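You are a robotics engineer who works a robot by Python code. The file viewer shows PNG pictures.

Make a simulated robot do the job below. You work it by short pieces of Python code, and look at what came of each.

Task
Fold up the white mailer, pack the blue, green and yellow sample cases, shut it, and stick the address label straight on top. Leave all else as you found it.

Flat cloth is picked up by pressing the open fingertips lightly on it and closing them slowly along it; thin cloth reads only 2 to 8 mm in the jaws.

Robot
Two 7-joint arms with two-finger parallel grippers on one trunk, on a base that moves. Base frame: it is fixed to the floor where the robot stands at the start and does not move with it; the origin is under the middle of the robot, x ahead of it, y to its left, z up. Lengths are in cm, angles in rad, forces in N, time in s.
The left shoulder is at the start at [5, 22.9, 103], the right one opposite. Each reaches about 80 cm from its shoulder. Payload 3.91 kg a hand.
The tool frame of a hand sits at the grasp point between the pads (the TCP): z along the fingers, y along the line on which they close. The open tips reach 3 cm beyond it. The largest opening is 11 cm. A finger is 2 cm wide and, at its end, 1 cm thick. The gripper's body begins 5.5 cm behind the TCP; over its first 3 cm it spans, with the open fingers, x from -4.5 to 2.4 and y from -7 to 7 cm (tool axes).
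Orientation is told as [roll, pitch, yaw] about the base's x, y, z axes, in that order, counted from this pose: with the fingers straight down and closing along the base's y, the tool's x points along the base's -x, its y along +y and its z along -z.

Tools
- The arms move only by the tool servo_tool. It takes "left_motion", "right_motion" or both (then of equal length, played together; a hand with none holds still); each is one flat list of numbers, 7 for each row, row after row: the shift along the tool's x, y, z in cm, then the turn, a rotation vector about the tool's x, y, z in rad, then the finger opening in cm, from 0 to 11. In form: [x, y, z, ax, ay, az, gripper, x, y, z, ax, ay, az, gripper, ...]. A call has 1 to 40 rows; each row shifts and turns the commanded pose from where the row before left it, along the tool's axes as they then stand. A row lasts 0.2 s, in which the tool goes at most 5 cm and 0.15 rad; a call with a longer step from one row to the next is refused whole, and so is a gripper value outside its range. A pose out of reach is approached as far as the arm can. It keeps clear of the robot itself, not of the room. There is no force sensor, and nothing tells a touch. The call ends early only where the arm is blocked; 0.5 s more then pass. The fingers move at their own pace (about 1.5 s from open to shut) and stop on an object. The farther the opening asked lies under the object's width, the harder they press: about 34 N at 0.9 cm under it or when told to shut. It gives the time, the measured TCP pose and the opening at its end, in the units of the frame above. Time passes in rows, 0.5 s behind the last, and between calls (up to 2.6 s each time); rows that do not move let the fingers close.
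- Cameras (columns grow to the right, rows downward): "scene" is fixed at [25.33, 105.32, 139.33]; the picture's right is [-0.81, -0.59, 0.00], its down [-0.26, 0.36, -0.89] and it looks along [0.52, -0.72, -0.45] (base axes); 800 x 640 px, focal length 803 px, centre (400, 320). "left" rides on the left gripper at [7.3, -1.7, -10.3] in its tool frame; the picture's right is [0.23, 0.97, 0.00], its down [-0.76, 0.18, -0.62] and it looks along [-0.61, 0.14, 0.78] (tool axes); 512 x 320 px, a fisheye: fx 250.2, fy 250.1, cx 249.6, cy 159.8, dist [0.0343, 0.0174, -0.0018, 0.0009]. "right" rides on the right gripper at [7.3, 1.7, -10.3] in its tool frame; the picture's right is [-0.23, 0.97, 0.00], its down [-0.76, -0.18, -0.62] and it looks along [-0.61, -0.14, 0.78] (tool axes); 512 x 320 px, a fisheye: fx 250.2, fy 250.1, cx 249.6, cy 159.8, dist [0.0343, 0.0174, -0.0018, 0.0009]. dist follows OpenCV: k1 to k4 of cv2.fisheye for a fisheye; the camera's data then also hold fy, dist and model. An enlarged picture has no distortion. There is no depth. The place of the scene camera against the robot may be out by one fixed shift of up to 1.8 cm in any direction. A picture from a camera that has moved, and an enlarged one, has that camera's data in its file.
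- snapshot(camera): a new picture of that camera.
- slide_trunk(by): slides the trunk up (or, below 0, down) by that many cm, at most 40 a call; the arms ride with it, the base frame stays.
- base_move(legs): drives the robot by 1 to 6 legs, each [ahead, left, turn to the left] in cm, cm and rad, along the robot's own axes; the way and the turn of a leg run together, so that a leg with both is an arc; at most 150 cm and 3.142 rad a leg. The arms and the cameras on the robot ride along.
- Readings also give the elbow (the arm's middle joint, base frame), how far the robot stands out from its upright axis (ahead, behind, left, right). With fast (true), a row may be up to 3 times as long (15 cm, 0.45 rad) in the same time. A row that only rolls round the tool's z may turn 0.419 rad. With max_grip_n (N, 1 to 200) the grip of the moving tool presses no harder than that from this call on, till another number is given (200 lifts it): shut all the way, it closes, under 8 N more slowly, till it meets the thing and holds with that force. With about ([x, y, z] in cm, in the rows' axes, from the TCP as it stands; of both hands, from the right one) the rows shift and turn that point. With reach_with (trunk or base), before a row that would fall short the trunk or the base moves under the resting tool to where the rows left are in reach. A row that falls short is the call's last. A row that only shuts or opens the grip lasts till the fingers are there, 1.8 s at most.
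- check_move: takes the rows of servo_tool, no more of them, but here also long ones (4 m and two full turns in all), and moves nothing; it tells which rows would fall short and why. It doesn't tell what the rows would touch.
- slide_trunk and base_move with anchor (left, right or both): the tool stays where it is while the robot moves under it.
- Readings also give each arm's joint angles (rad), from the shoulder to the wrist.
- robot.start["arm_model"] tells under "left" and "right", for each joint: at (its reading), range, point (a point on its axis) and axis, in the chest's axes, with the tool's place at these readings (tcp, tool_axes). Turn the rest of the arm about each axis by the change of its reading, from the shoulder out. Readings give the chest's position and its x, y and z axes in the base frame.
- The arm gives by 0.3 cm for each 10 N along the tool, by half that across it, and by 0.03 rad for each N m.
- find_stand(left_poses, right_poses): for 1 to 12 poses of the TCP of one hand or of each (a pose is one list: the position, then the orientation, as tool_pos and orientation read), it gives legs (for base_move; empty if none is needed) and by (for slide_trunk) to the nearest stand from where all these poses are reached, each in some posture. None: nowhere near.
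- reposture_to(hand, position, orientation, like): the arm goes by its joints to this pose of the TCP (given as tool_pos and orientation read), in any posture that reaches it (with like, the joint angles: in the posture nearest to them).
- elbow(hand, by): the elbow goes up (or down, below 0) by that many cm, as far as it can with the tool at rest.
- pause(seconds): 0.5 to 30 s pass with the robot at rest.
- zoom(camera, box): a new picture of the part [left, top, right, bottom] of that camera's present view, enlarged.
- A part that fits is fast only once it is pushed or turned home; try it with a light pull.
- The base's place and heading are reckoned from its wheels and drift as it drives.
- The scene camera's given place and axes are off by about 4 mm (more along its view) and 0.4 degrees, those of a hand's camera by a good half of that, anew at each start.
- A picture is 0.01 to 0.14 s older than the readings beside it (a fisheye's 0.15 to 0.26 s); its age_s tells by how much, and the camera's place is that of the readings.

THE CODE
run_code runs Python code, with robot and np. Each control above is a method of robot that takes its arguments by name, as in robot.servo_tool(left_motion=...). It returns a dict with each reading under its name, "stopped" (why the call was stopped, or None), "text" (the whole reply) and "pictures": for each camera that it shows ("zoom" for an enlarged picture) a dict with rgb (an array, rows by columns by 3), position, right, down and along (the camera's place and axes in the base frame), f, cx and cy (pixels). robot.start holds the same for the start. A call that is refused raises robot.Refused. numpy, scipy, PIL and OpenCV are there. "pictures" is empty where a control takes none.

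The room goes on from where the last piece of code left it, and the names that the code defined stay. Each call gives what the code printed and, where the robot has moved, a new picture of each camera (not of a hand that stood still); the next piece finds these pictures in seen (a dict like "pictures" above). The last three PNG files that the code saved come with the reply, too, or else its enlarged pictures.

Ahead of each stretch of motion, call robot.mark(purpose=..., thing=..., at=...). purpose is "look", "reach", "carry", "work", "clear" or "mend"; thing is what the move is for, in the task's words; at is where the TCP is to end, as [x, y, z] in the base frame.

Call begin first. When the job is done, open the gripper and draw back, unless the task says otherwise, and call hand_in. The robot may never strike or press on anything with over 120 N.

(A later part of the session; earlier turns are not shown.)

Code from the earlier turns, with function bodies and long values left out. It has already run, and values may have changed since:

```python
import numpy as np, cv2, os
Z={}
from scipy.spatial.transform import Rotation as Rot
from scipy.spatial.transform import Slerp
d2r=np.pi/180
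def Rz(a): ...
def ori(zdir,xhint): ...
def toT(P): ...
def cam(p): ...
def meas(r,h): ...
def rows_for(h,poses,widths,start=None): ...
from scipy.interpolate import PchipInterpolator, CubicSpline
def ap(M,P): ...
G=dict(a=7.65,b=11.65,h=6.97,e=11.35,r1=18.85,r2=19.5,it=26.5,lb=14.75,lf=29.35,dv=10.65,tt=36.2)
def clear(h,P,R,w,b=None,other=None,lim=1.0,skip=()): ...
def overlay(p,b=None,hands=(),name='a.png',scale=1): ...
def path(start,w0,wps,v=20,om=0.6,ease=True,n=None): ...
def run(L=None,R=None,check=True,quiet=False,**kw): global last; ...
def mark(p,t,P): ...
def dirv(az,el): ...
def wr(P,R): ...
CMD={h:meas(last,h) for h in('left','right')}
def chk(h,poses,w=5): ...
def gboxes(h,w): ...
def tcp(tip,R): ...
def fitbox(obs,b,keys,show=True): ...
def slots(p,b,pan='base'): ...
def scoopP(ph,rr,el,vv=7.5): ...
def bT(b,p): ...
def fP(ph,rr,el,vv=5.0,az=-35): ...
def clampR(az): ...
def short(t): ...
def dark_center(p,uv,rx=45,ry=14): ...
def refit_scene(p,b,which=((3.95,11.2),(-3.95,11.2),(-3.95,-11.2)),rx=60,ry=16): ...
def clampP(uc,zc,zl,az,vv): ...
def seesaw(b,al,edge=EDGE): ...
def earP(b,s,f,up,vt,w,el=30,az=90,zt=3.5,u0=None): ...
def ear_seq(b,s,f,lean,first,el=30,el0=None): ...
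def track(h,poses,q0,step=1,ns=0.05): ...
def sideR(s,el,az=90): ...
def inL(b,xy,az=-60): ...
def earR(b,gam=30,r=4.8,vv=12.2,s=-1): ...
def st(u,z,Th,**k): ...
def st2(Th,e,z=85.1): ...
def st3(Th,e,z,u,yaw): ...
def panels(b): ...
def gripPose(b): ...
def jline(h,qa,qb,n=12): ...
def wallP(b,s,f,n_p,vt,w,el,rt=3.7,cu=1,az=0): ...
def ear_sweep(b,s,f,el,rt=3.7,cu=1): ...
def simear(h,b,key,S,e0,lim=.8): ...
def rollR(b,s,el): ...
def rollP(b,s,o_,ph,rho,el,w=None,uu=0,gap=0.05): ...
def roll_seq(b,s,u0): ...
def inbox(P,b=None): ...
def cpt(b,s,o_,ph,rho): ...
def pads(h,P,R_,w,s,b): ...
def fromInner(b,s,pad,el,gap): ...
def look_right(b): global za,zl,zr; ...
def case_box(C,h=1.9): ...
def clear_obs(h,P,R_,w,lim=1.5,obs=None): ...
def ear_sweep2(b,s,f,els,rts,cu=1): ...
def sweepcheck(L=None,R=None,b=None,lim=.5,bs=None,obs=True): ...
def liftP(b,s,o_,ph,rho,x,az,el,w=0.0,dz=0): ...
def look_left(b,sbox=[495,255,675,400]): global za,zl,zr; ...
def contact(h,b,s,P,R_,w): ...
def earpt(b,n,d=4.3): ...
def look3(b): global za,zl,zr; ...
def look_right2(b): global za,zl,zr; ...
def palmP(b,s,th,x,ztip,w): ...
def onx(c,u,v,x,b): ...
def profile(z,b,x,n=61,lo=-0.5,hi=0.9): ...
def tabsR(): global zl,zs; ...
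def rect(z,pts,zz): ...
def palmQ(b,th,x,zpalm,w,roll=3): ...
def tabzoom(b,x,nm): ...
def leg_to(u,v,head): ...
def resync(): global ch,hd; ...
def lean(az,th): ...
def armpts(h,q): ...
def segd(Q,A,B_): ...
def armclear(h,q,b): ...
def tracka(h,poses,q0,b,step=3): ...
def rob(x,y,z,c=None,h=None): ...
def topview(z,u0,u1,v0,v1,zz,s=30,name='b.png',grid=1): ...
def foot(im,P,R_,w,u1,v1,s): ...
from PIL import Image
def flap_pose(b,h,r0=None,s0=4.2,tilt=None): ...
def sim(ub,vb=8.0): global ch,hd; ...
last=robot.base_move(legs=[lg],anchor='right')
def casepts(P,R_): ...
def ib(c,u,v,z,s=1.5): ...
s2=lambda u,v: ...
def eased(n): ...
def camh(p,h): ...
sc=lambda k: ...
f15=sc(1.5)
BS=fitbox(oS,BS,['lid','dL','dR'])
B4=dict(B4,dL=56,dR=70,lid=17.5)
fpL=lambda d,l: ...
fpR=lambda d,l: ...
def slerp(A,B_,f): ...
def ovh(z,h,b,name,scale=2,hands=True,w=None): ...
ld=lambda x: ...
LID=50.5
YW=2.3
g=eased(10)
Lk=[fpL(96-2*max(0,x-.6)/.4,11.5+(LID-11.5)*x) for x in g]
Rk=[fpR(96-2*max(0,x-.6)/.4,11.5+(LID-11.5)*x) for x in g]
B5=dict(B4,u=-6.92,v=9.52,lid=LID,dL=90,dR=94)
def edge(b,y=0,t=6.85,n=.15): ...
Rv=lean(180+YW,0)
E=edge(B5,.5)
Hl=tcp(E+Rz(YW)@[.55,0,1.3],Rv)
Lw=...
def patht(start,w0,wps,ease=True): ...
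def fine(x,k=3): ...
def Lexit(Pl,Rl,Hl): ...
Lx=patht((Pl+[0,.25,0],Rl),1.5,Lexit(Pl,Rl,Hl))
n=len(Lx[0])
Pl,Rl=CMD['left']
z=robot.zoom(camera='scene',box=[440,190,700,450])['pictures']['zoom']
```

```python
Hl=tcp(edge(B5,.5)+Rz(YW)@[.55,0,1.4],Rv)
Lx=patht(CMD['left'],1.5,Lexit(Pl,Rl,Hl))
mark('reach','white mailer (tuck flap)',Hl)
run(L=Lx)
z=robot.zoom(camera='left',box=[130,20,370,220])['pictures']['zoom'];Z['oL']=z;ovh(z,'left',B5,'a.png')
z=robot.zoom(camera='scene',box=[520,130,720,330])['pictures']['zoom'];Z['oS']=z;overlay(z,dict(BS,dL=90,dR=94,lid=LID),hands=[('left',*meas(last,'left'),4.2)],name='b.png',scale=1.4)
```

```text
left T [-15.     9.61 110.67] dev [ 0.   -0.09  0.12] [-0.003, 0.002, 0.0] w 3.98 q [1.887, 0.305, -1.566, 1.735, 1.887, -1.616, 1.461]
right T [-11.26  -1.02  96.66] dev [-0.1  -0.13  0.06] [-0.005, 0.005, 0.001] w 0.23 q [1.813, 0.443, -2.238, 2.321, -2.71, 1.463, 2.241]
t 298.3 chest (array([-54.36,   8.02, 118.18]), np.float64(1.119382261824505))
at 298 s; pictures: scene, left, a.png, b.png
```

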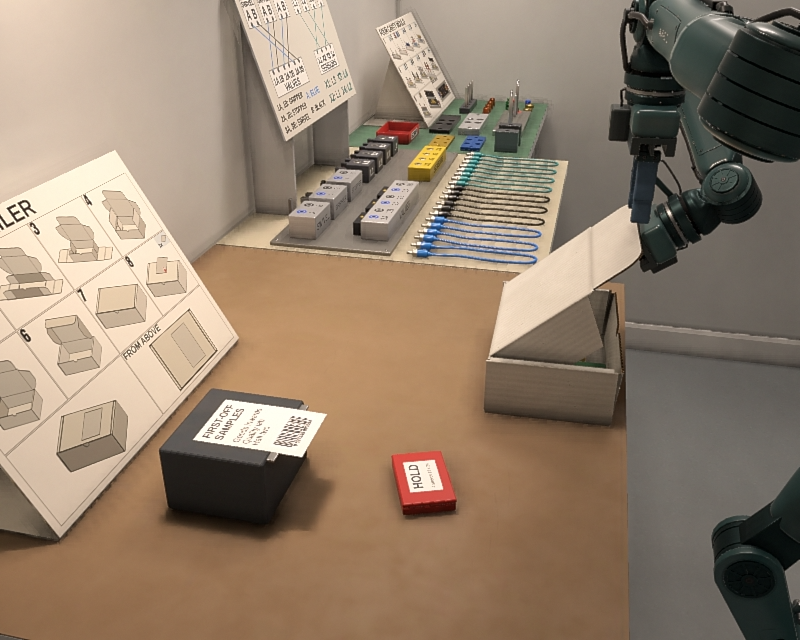

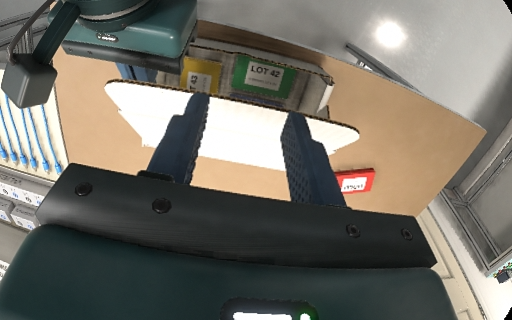

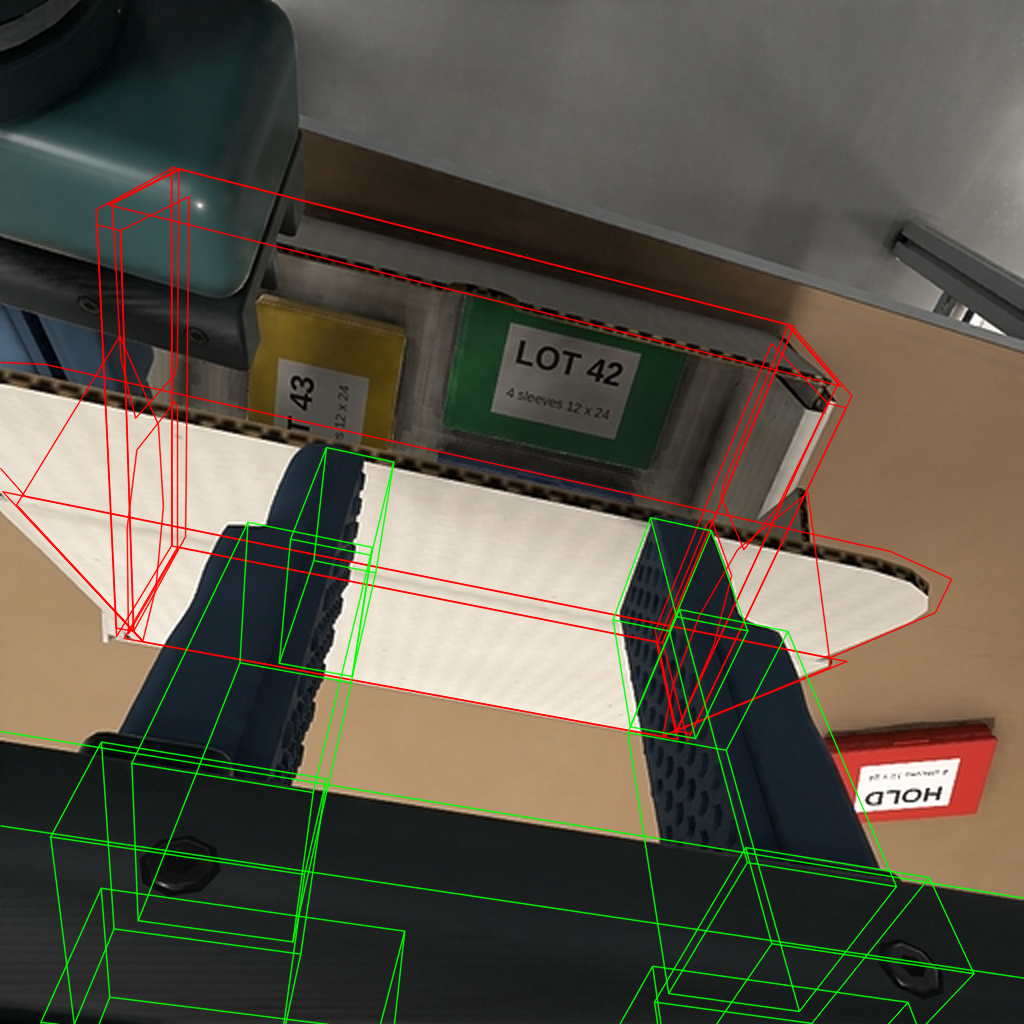

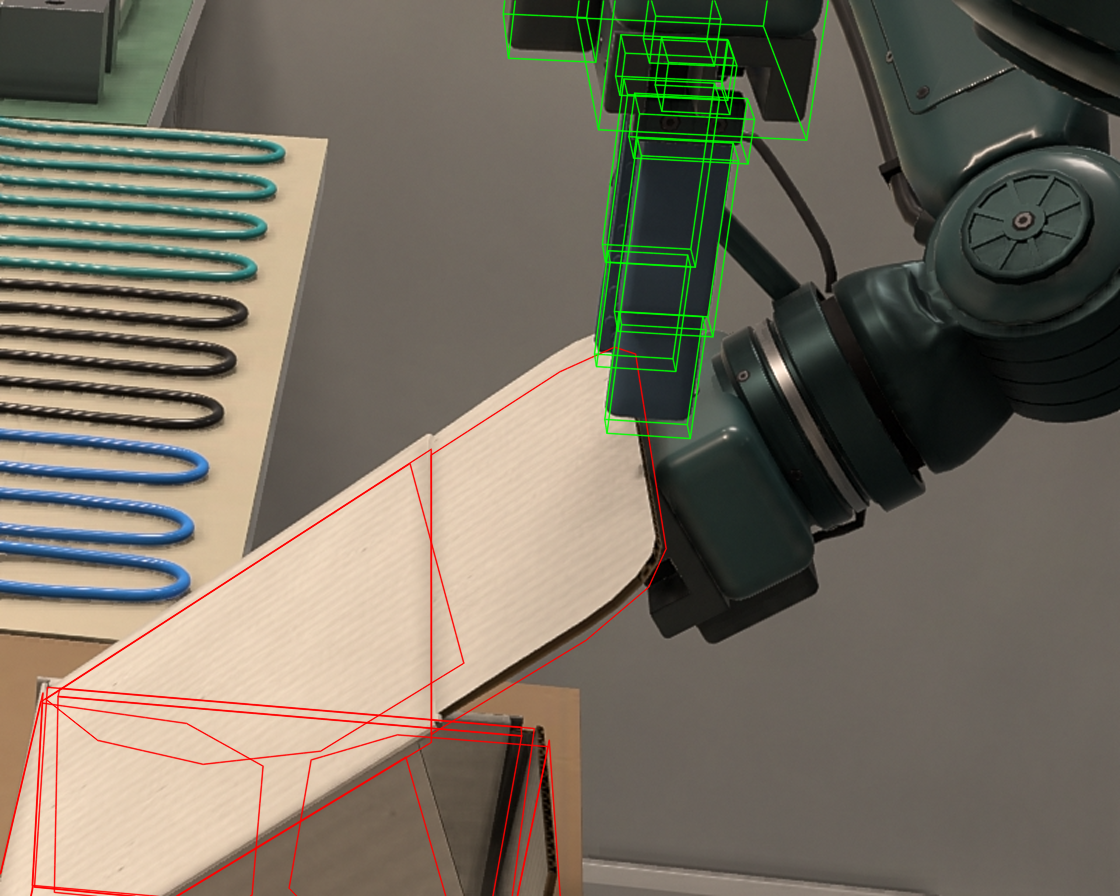

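```python
B5=dict(B5,lid=50.3,tuck=-2)
TLN=6.62
def edge(b,y=.5,t=TLN,n=.15): return ap(panels(b)['tuck'][0],[G['lf']+t,y,-n])
print('edge',edge(B5),'tips',meas(last,'left')[0]+[0,0,-3])
def Ledge(b,lam,e=.5,pre=.05):
    R_=lean(180+YW,lam);tip=edge(b)-(1.03-e)*R_[:,0]+pre*R_[:,2]
    return tcp(tip,R_),R_
La=patht(CMD['left'],4,[(Ledge(B5,0)[0]+[0,0,.5],Rv,4,.35)]+[(*Ledge(dict(B5,tuck=a),0),4,dt) for a,dt in((-2,.2),(6,.3),(14,.3))])
B6=dict(B5,tuck=14,dR=90)
Pr,Rr_=CMD['right'];zr=Rr_[:,2]
Rb=ori(Rz(YW)@[0,np.sin(25*d2r),-np.cos(25*d2r)],dirv(YW,0))
Pb=tcp(bT(B6,(8.88,.5,90.0)),Rb)
Rw=[(Pr+[0,-.35,0]-2.6*zr,Rr_,1.5,.3),(Pr+[0,-1.1,0]-4.0*zr,slerp(Rr_,Rb,.05),1.5,.25),(Pr+[.4,-4.2,0]-4.1*zr,slerp(Rr_,Rb,.2),1.5,.35),(np.array([-9,-8.5,98.]),slerp(Rr_,Rb,.55),1,.55),(np.array([1.5,-6.5,96.]),slerp(Rr_,Rb,.9),.5,.6),(Pb+[2,-6,1],Rb,0,.5),(Pb+[1.2,0,0],Rb,0,.45)]
Rx_=patht((Pr+[0,-.25,0],Rr_),1.5,Rw)
for p,w in zip(*fine(Rx_,2)):
    r=clear('right',*p,w,B6,other=('left',*La[0][-1],4),lim=1.2)
    if r:print(np.round(p[0],1),r[:3])
n=len(Rx_[0]);m=len(La[0]);print(m,n)
print(robot.check_move(left_motion=rows_for('left',La[0]+[La[0][-1]]*n,[4]*(m+n)),right_motion=rows_for('right',[CMD['right']]*m+Rx_[0],[0]*(m+n)))['text'][:900])
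qb=tracka('right',Rx_[0],last['right_joint angles'],B6,step=2)
```

```text
edge [-15.18   9.69 106.23] tips [-15.     9.61 107.67]
[-12.6  -1.2  97.6] [(0.41, 'tip+', 'dR'), (0.65, 'tip-', 'dR'), (0.88, 'body', 'tuck')]
[-13.3  -1.3  98.1] [(0.46, 'tip+', 'dR'), (0.6, 'tip-', 'dR'), (0.88, 'body', 'tuck')]
[-13.8  -1.6  98.5] [(0.37, 'tip-', 'dR'), (0.77, 'body', 'tuck'), (0.83, 'tip+', 'dR')]
[-14.4  -1.9  98.8] [(0.62, 'tip-', 'dR'), (0.93, 'body', 'tuck')]
[-14.4  -2.6  98.9] [(0.63, 'tip-', 'dR'), (0.78, 'body', 'tuck')]
[-14.4  -3.3  98.9] [(0.68, 'body', 'tuck'), (0.7, 'tip-', 'dR')]
[-14.2  -4.2  98.9] [(0.74, 'body', 'tuck'), (1.06, 'tip-', 'dR')]
[-14.1  -5.2  99. ] [(1.0, 'body', 'tuck')]
[ 2.5 -4.2 95.3] [(0.62, 'tip-', 'oR'), (0.73, 'tip-', 'back'), (0.91, 'tip-', 'rR')]
[ 3.2 -2.3 94.8] [(0.89, 'tip+', 'back'), (0.89, 'tip-', 'back'), (0.9, 'tip-', 'lid')]
[ 3.2  9.1 92.7] [(1.07, 'fin+', 'back'), (1.07, 'fin+', 'lid'), (1.13, 'fin-', 'back')]
7 16
every row is in reach
0 [-12.  -1.  97.] [ 1.8   0.46 -2.22  2.35 -2.72  1.5   2.24] 0.0 elb [-21. -26. 124.] [25.8 26.   7.4  7.2]
2 [-14.  -2.  99.] [ 1.83  0.52 -2.17  2.46 -2.66  1.52  2.21] 0.0 elb [-22. -28. 124.] [27.2 27.8 10.2 10. ]
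4 [-14.  -5.  99.] [ 1.87  0.79 -2.14  2.48 -2.55  1.27  1.99] 0.0 elb [-26. -35. 124.] [30.9 34.4 11.1 10.9]
6 [-11.  -8.  98.] [ 1.92  0.97 -2.12  2.28 -2.12  0.93  1.53] 0.0 elb [-30. -39. 124.] [32.5 38.8 11.6 11.4]
8 [-4. -8. 97.] [ 1.84  0.86 -2.04  1.87 -1.54  0.84  0.98] 0.0 elb [-28. -37. 123.] [31.5 35.8 12.8 12.6]
10 [ 2. -6. 96.] [ 1.67  0.64 -1.89  1.37 -1.14  1.02  0.57] 0.0 elb [-23. -31. 120.] [27.7 28.6 15.  14.8]
12 [ 4.  2. 94.] [ 1.57  0.37 -1.83  1.09 -1.08  1.08  0.55] 0.0 elb [-19. -24. 118.] [21.  20.1 11.5 11.9]
14 [ 4.  8. 93.] [ 1.53  0.23 -1.81  1.   -1.1   1.07  0.61] 0.0 elb [-18. -19. 117.] [16.8 15.8  8.6 10.4]
15 [ 3.  9. 93.] [ 1.53  0.21 -1.8   1.   -1.12  1.06  0.64] 0.0 elb [-18. -19. 116.] [16.2 15.2  8.  10. ]
at 298 s; pictures: scene
```

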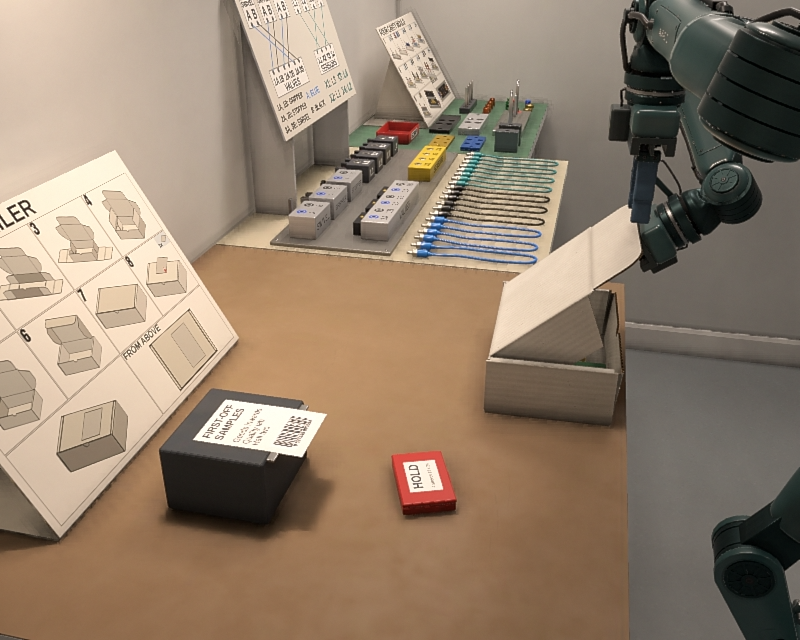

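```python
La=patht(CMD['left'],4,[(Ledge(B5,0)[0]+[0,0,.5],Rv,4,.35)]+[(*Ledge(dict(B5,tuck=a),0),4,dt) for a,dt in((-2,.2),(5,.3),(12,.3))])
mark('work','white mailer (tuck flap)',La[0][-1][0])
run(L=La)
B6=dict(B5,tuck=12,dR=90)
z=robot.zoom(camera='left',box=[130,20,370,220])['pictures']['zoom'];Z['pL']=z;ovh(z,'left',B6,'a.png',hands=False)
z=robot.zoom(camera='scene',box=[560,170,700,310])['pictures']['zoom'];Z['pS']=z;Image.fromarray(z['rgb']).save('b.png')
```

```text
left T [-15.58   9.64 108.05] dev [ 0.02 -0.03  0.17] [-0.003, -0.0, 0.0] w 3.95 q [1.855, 0.316, -1.606, 1.791, 1.847, -1.56, 1.492]
right T [-11.27  -1.2   96.58] dev [-0.11 -0.31 -0.02] [-0.005, -0.001, 0.003] w 0.23 q [1.805, 0.438, -2.244, 2.32, -2.726, 1.468, 2.248]
t 299.9 chest (array([-54.44,   8.  , 118.39]), np.float64(1.119382261824505))
at 300 s; pictures: scene, left, a.png, b.png
```

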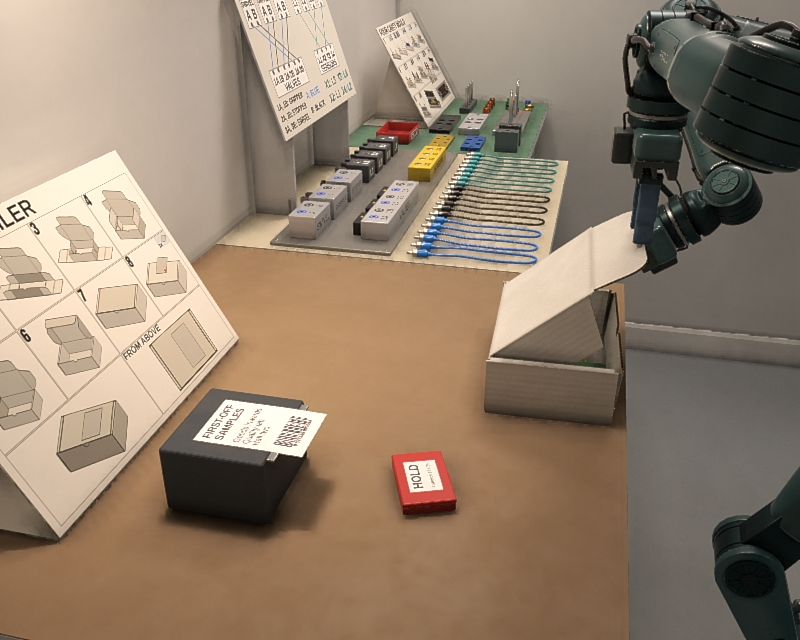

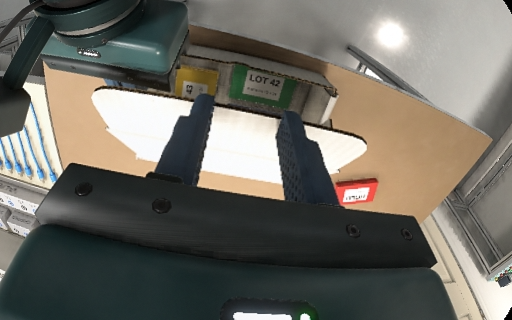

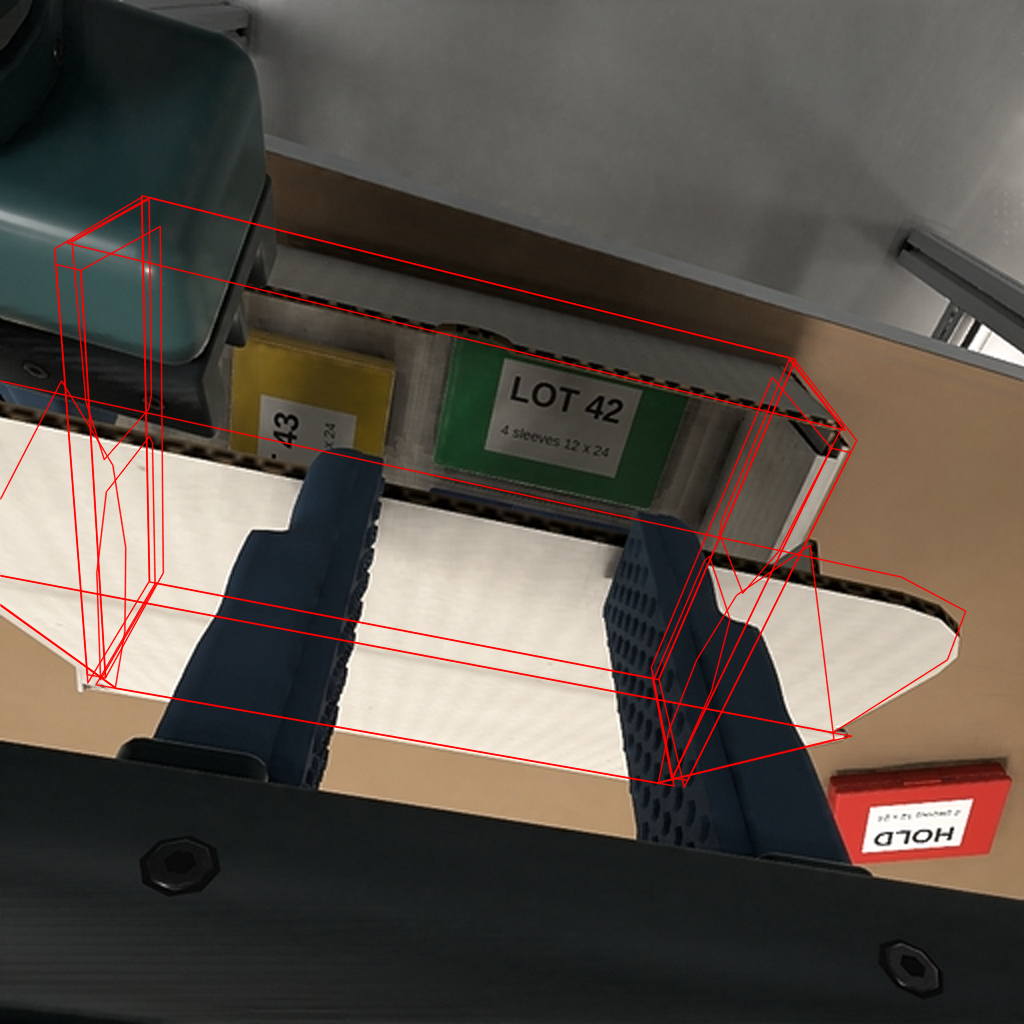

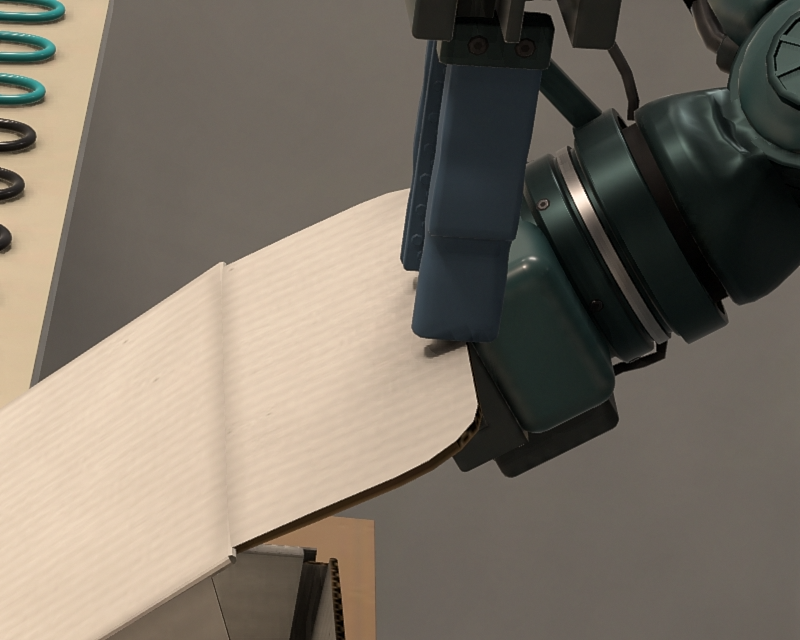

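```python
Pr,Rr_=CMD['right']
mark('clear','white mailer (right dust flap)',Pr-4*Rr_[:,2])
run(R=([(Pr+[0,-.2,0],Rr_)]*2,[1.5]*2))
z=robot.zoom(camera='left',box=[130,20,370,220])['pictures']['zoom'];Z['qL']=z;ovh(z,'left',B6,'a.png',hands=False)
z=robot.zoom(camera='scene',box=[440,190,700,450])['pictures']['zoom'];Z['qS']=z;overlay(z,dict(BS,dL=90,dR=90,lid=50.3,tuck=12),name='b.png',scale=1.4)
```

```text
left T [-15.66   9.5  108.03] dev [-0.06 -0.17  0.15] [-0.003, 0.002, 0.003] w 3.94 q [1.854, 0.314, -1.607, 1.791, 1.847, -1.56, 1.492]
right T [-11.11  -1.13  96.56] dev [ 0.05 -0.04 -0.04] [-0.005, -0.003, 0.005] w 1.53 q [1.806, 0.445, -2.248, 2.318, -2.73, 1.463, 2.244]
t 300.5 chest (array([-54.46,   7.99, 118.39]), np.float64(1.119382261824505))
at 301 s; pictures: scene, right, a.png, b.png
```

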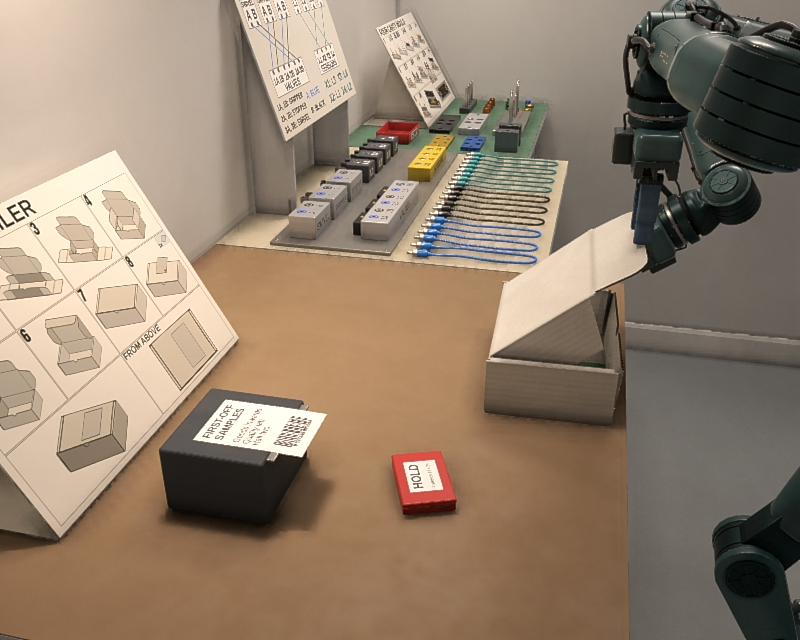

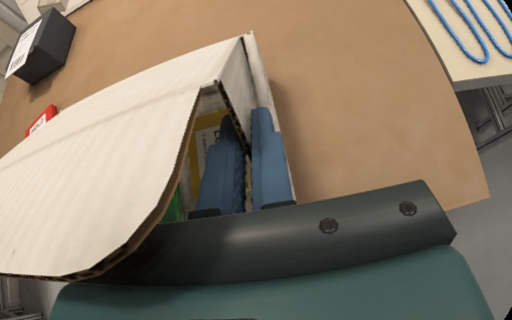

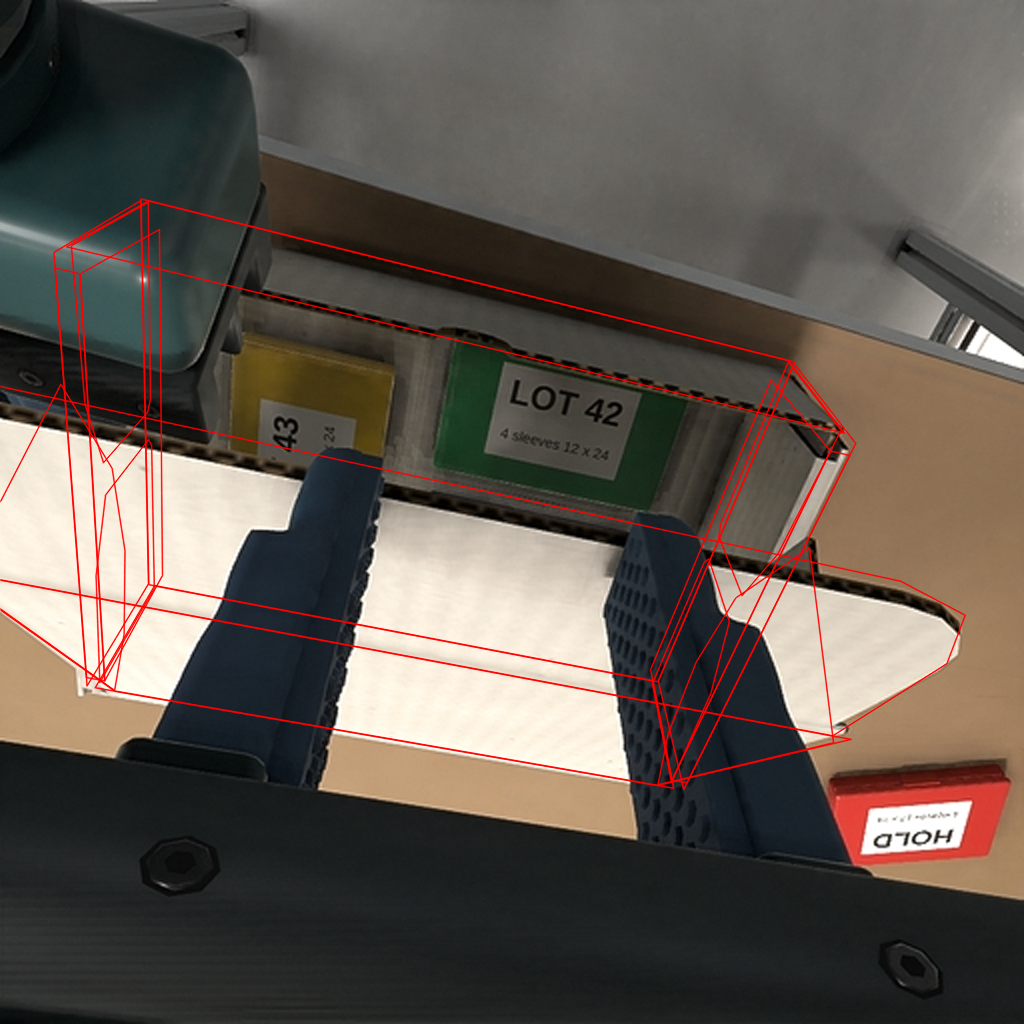

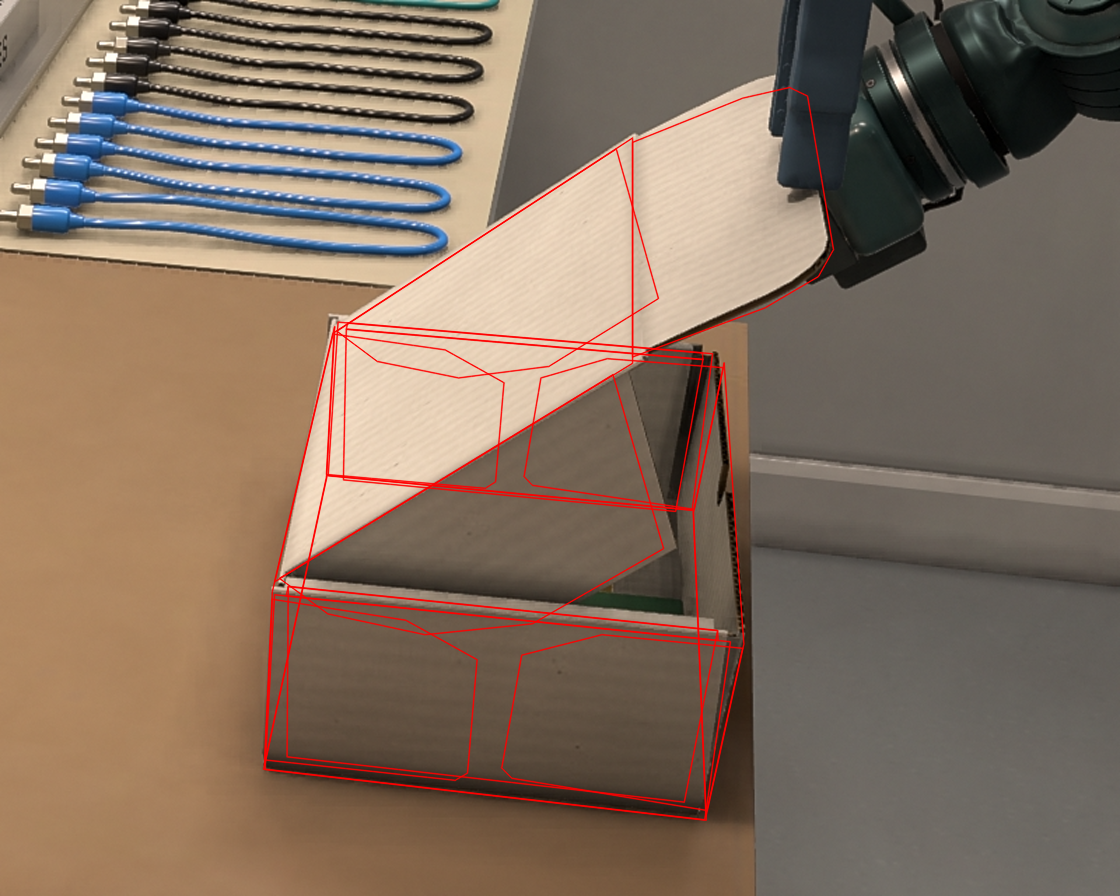

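```python
B6=dict(B6,lid=51.2,tuck=8.5)
Pr,Rr_=CMD['right'];zr=Rr_[:,2]
Rw=[(Pr+[0,-.1,-.1]-2.8*zr,Rr_,1.5,.3),(Pr+[0,-.7,-.3]-4.3*zr,slerp(Rr_,Rb,.05),1.5,.25),(Pr+[.2,-4.0,-.3]-4.3*zr,slerp(Rr_,Rb,.2),1.5,.35),(np.array([-9,-8.8,98.]),slerp(Rr_,Rb,.55),1,.55),(np.array([2.8,-7,96.]),slerp(Rr_,Rb,.9),.5,.6),(Pb+[2.6,-6,1],Rb,0,.5),(Pb+[1.2,0,0],Rb,0,.45)]
Rx_=patht(CMD['right'],1.5,Rw)
mn=[]
for p,w in zip(*fine(Rx_,2)):
    r=clear('right',*p,w,B6,other=('left',*CMD['left'],4),lim=1.0)
    if r:print(np.round(p[0],1),r[:3]);mn.append(r[0][0])
t=short(chk('right',Rx_[0]));print(t)
if t=='ok' and min(mn)>.3:
    mark('reach','white mailer (back wall)',Pb)
    run(R=Rx_)
```

```text
[-12.7  -1.2  97.6] [(0.35, 'tip+', 'dR'), (0.7, 'tip-', 'dR')]
[-13.3  -1.2  98. ] [(0.4, 'tip+', 'dR'), (0.66, 'tip-', 'dR')]
[-13.9  -1.4  98.4] [(0.53, 'tip-', 'dR'), (0.68, 'tip+', 'dR')]
[-14.5  -1.6  98.7] [(0.77, 'tip-', 'dR')]
[-14.6  -2.1  98.7] [(0.73, 'tip-', 'dR')]
[-14.7  -2.7  98.8] [(0.86, 'tip-', 'dR')]
[-14.6  -3.7  98.8] [(0.94, 'tip-', 'dR'), (0.98, 'body', 'tuck')]
ok
left T [-15.66   9.51 108.04] dev [-0.05 -0.16  0.16] [-0.003, 0.002, 0.003] w 3.94 q [1.861, 0.314, -1.602, 1.785, 1.855, -1.569, 1.491]
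right T [ 3.06  8.98 92.61] dev [-0.12 -0.13 -0.11] [-0.004, -0.002, 0.003] w 0.0 q [1.588, 0.192, -1.918, 1.004, -1.002, 1.018, 0.606]
t 304.4 chest (array([-54.43,   8.17, 117.93]), np.float64(1.119382261824505))
at 304 s; pictures: scene, right
```

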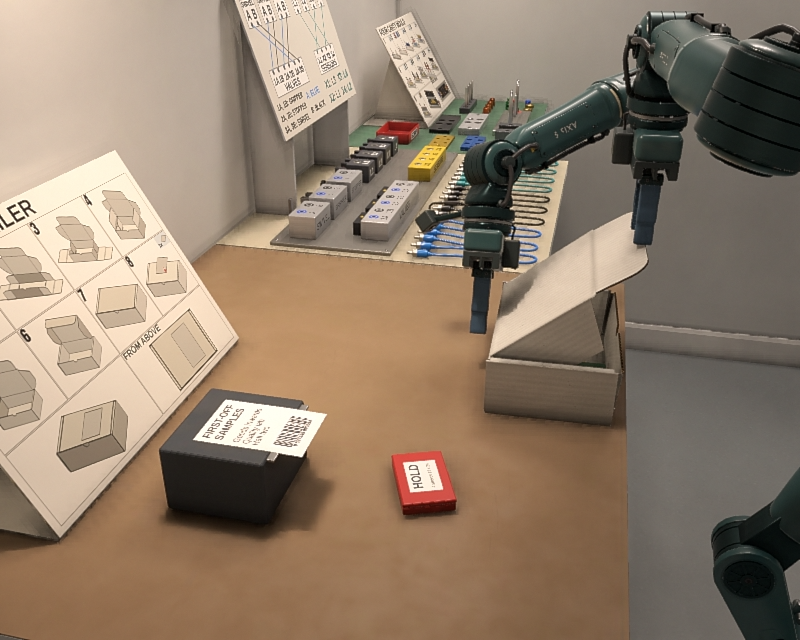

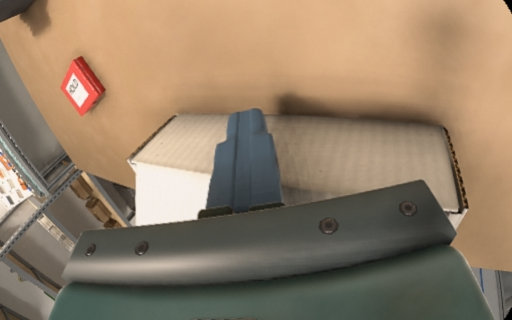

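```python
z=robot.zoom(camera='scene',box=[440,190,700,450])['pictures']['zoom'];Z['rS']=z;overlay(z,dict(B6,u=-6.75,v=9.05,yaw=1.7),hands=[('left',*meas(last,'left'),4.2),('right',*meas(last,'right'),0.1)],name='a.png',scale=1.5)
p=robot.snapshot(camera='right')['pictures']['right'];Z['rR']=p;ovh(p,'right',B6,'b.png',scale=2.4)
```

```text
at 304 s; pictures: a.png, b.png
```

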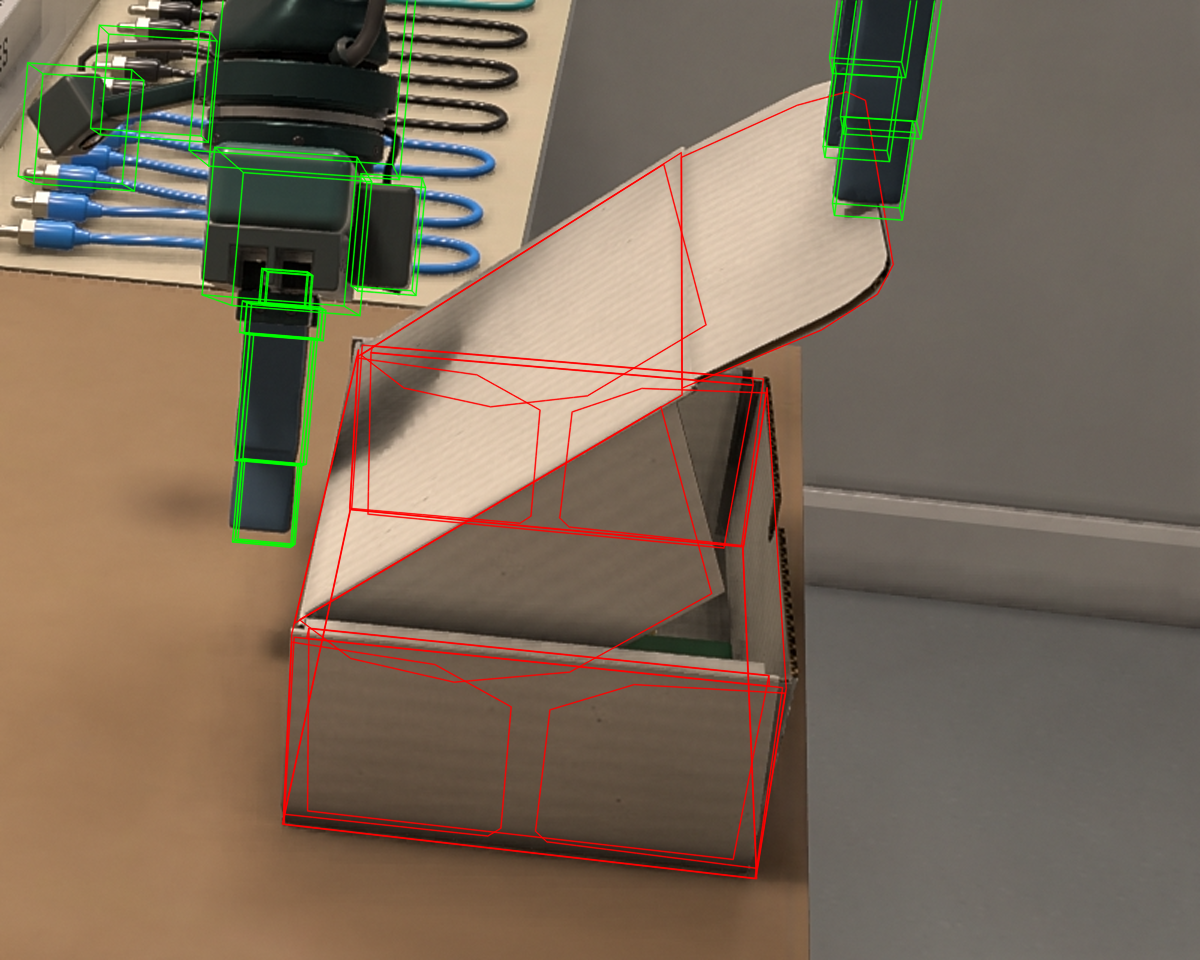

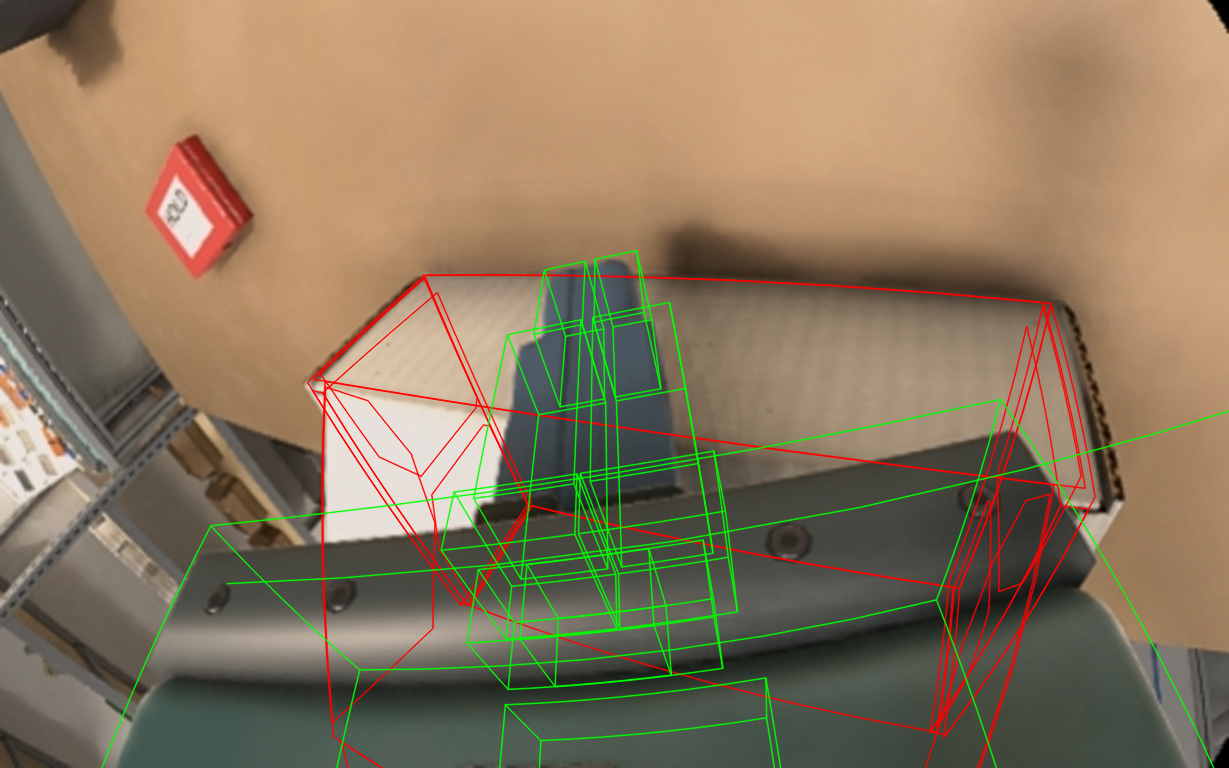

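```python
B6=dict(B6,u=-6.8,F=87.2)
HX,HZ,L1,L2=7.71,92.25,14.7,6.55
def tuckpt(phi,tau,t,n=.15):
    a=phi*d2r;b_=(phi+tau)*d2r
    c=np.array([HX-L1*np.sin(a),HZ+L1*np.cos(a)]);d=np.array([-np.sin(b_),np.cos(b_)]);nn=np.array([np.cos(b_),np.sin(b_)])
    return c+t*d+n*nn
def Lpose(phi,tau,lam,mode,e=.7,y=.5,off=(0,0)):
    R_=lean(180+YW,lam)
    if mode=='edge': p=tuckpt(phi,tau,L2);s=-(1.03-e)
    else: p=tuckpt(phi,tau,L2-(2.06-e));s=1.03
    tip=bT(B6,(p[0]+off[0],y,p[1]+off[1]))+s*R_[:,0]
    return tcp(tip,R_),R_
print('model now',Lpose(51.5,9,0,'edge')[0],'cmd',CMD['left'][0],'meas',meas(last,'left')[0])
PH=51.5
Pb=CMD['right'][0]+Rz(YW)@[-.9,0,0]
seq=[(9.5,6,.25),(14,17,.35),(22,26,.4),(35,31,.4),(55,33,.6)]
d0=CMD['left'][0]-Lpose(PH,9,0,'edge')[0];print(d0)
Lw=[(Lpose(PH,t,l,'edge')[0]+d0*max(0,1-(t-9)/30),lean(180+YW,l),4,dt) for t,l,dt in seq]
Lx=patht(CMD['left'],4,Lw)
print(short(chk('left',Lx[0])),clear('left',*Lx[0][-1],4,dict(B6,tuck=55),other=('right',Pb,Rb,0),lim=2)[:4])
```

```text
model now [-15.9    9.65 107.76] cmd [-15.61   9.67 107.88] meas [-15.66   9.51 108.04]
[0.3  0.02 0.13]
ok [(-0.15, 'tip+', 'tuck'), (-0.15, 'tip-', 'tuck')]
at 304 s; pictures: scene
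```

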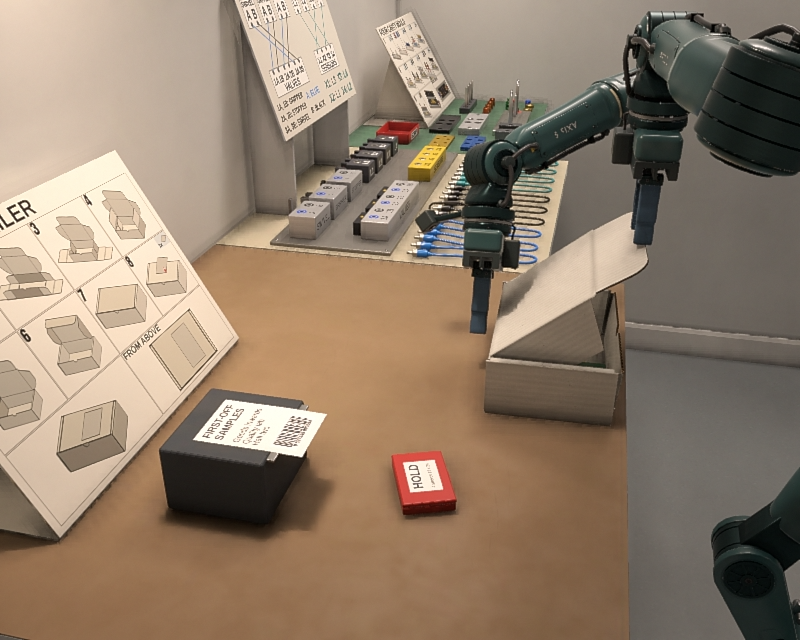

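```python
mark('reach','white mailer (back wall)',Pb)
run(R=patht(CMD['right'],0,[(Pb,Rb,0,.4)],ease=False),quiet=True)
mark('work','white mailer (tuck flap)',Lx[0][-1][0])
run(L=Lx)
def side(phi,tau,name='a.png',box=[440,190,700,450]):
    z=robot.zoom(camera='scene',box=box)['pictures']['zoom'];Z['side']=z
    overlay(z,dict(B6,v=9.15,z=85.45,lid=phi+.5,tuck=tau),name=name,scale=1.5);return z
side(PH,55)
z=robot.zoom(camera='left',box=[130,0,370,220])['pictures']['zoom'];Image.fromarray(z['rgb']).resize((900,900),Image.BICUBIC).save('b.png')
```

```text
left T [-19.05   9.58 102.74] dev [-0.77  0.03  0.36] [-0.006, 0.013, -0.008] w 3.94 q [1.916, 0.225, -1.81, 2.243, 1.227, -1.489, 2.072]
right T [ 2.59  8.78 92.81] dev [ 0.3  -0.3   0.09] [-0.004, -0.017, -0.001] w 0.0 q [1.597, 0.215, -1.927, 1.054, -1.018, 0.988, 0.628]
t 307.7 chest (array([-54.59,   8.12, 118.2 ]), np.float64(1.119382261824505))
at 308 s; pictures: scene, right, left, a.png, b.png
```

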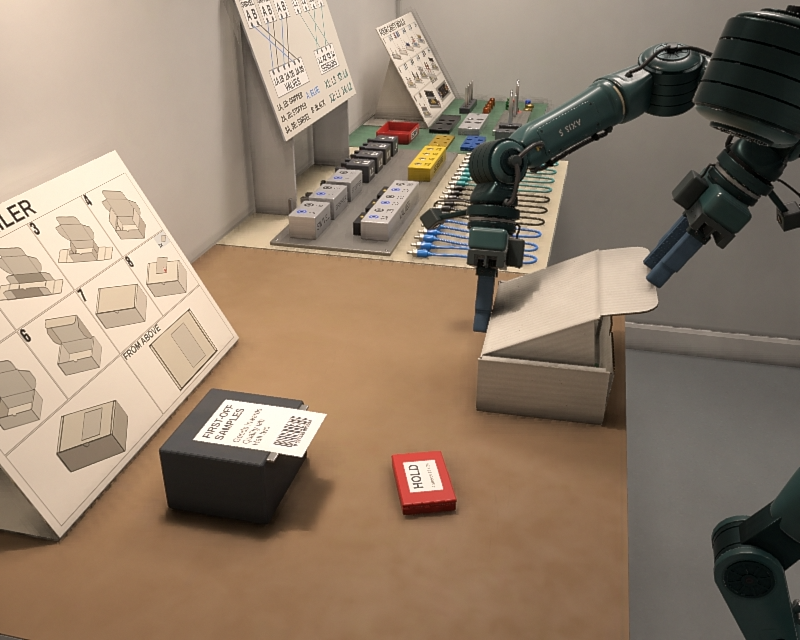

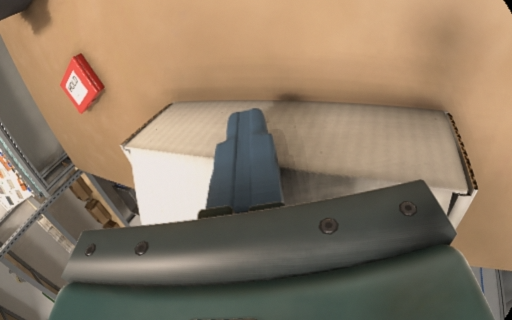

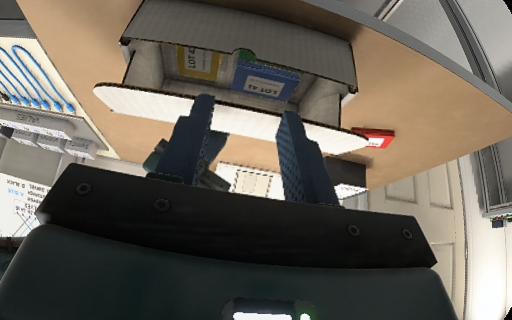

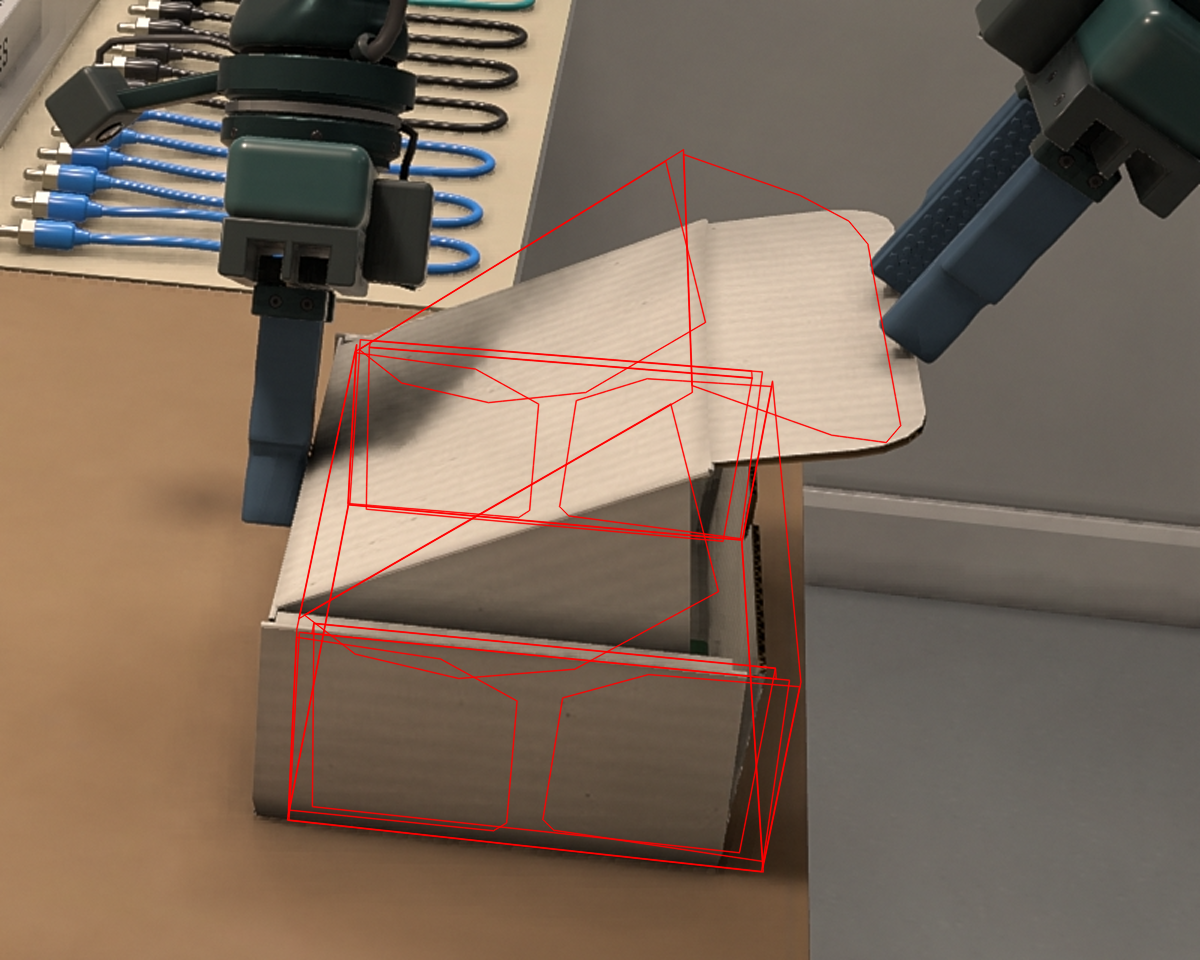

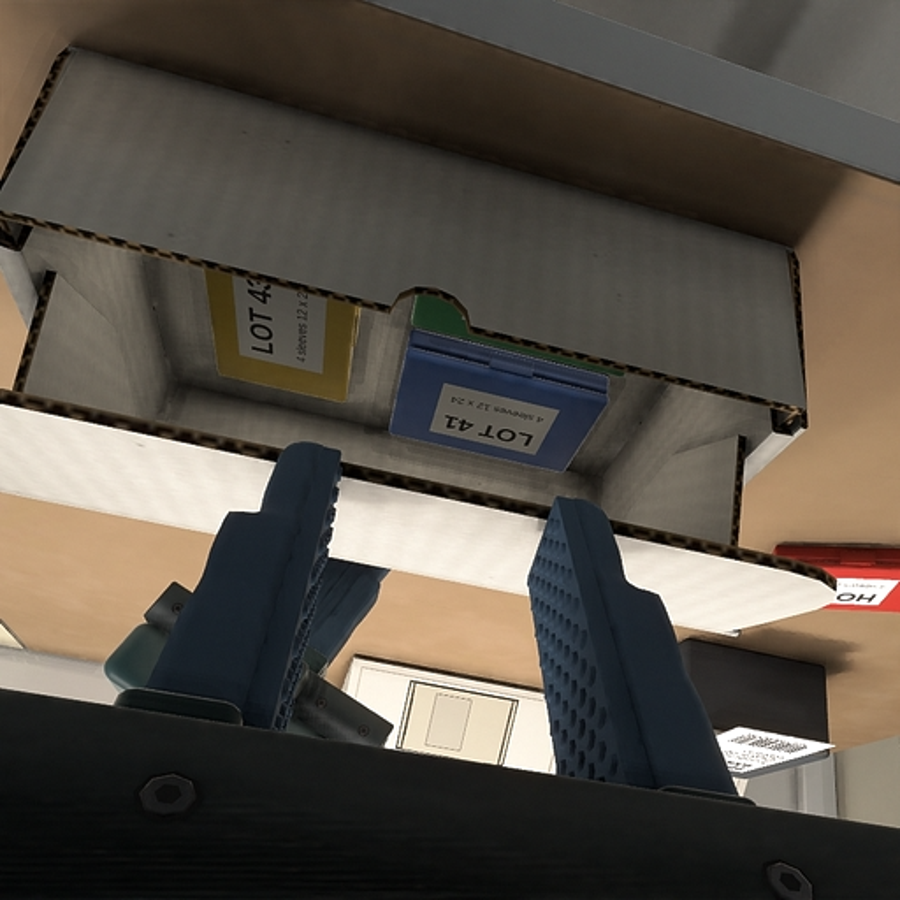

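```python
G['lf']=29.45;G['tt']=36.05
cs=cam(Z['side'])
def fitside(pts,b,keys=['u','yaw','B','lid','tuck']):
    cs=cam(Z['side']);nm={'hl':('lid',(14.75,10.7,-.15)),'hr':('lid',(14.75,-10.7,-.15)),'cl':('lid',(29.45,10.7,-.15)),'cr':('lid',(29.45,-10.7,-.15)),'tl':('tuck',(36.05,7.6,-.15)),'tr':('tuck',(36.05,-7.6,-.15)),'bb':('base',(7.65,11.9,-.15)),'bf':('base',(-7.65,11.9,-.15)),'ob':('oL',(7.65,18.95,-.15)),'fl':('front',(-14.62,11.5,0)),'fr':('front',(-14.62,-11.5,0))}
    return fitbox([(cs,*nm[k],*f15(*p)) for k,p in pts.items()],b,keys)
S7=fitside({'hl':(277,609),'hr':(340,343),'cl':(712,470),'cr':(708,220),'tl':(925,412),'tr':(892,228),'bb':(253,813),'ob':(262,622),'fl':(764,673)},dict(B6,v=9.15,z=85.45,lid=64,tuck=20),['u','yaw','B','lid','tuck','F'])
overlay(Z['side'],S7,hands=[('left',*meas(last,'left'),4.2),('right',*meas(last,'right'),0.1)],name='a.png',scale=1.5)
P,R_=meas(last,'left');tip=P+3*R_[:,2];print('tip',tip,inbox(tip,S7),'edge',edge(dict(S7,z=85.15),t=6.6))
```

```text
{'u': -5.81, 'yaw': 1.64, 'B': 91.38, 'lid': 62.86, 'tuck': 14.6, 'F': 87.24} res [0.24 0.15 0.03 0.12 0.21 0.27 0.28 0.12 0.22]
tip [-17.45   9.62 100.2 ] [-11.63   0.81  15.05] edge [-18.02   9.3  100.06]
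at 308 s; pictures: a.png
```

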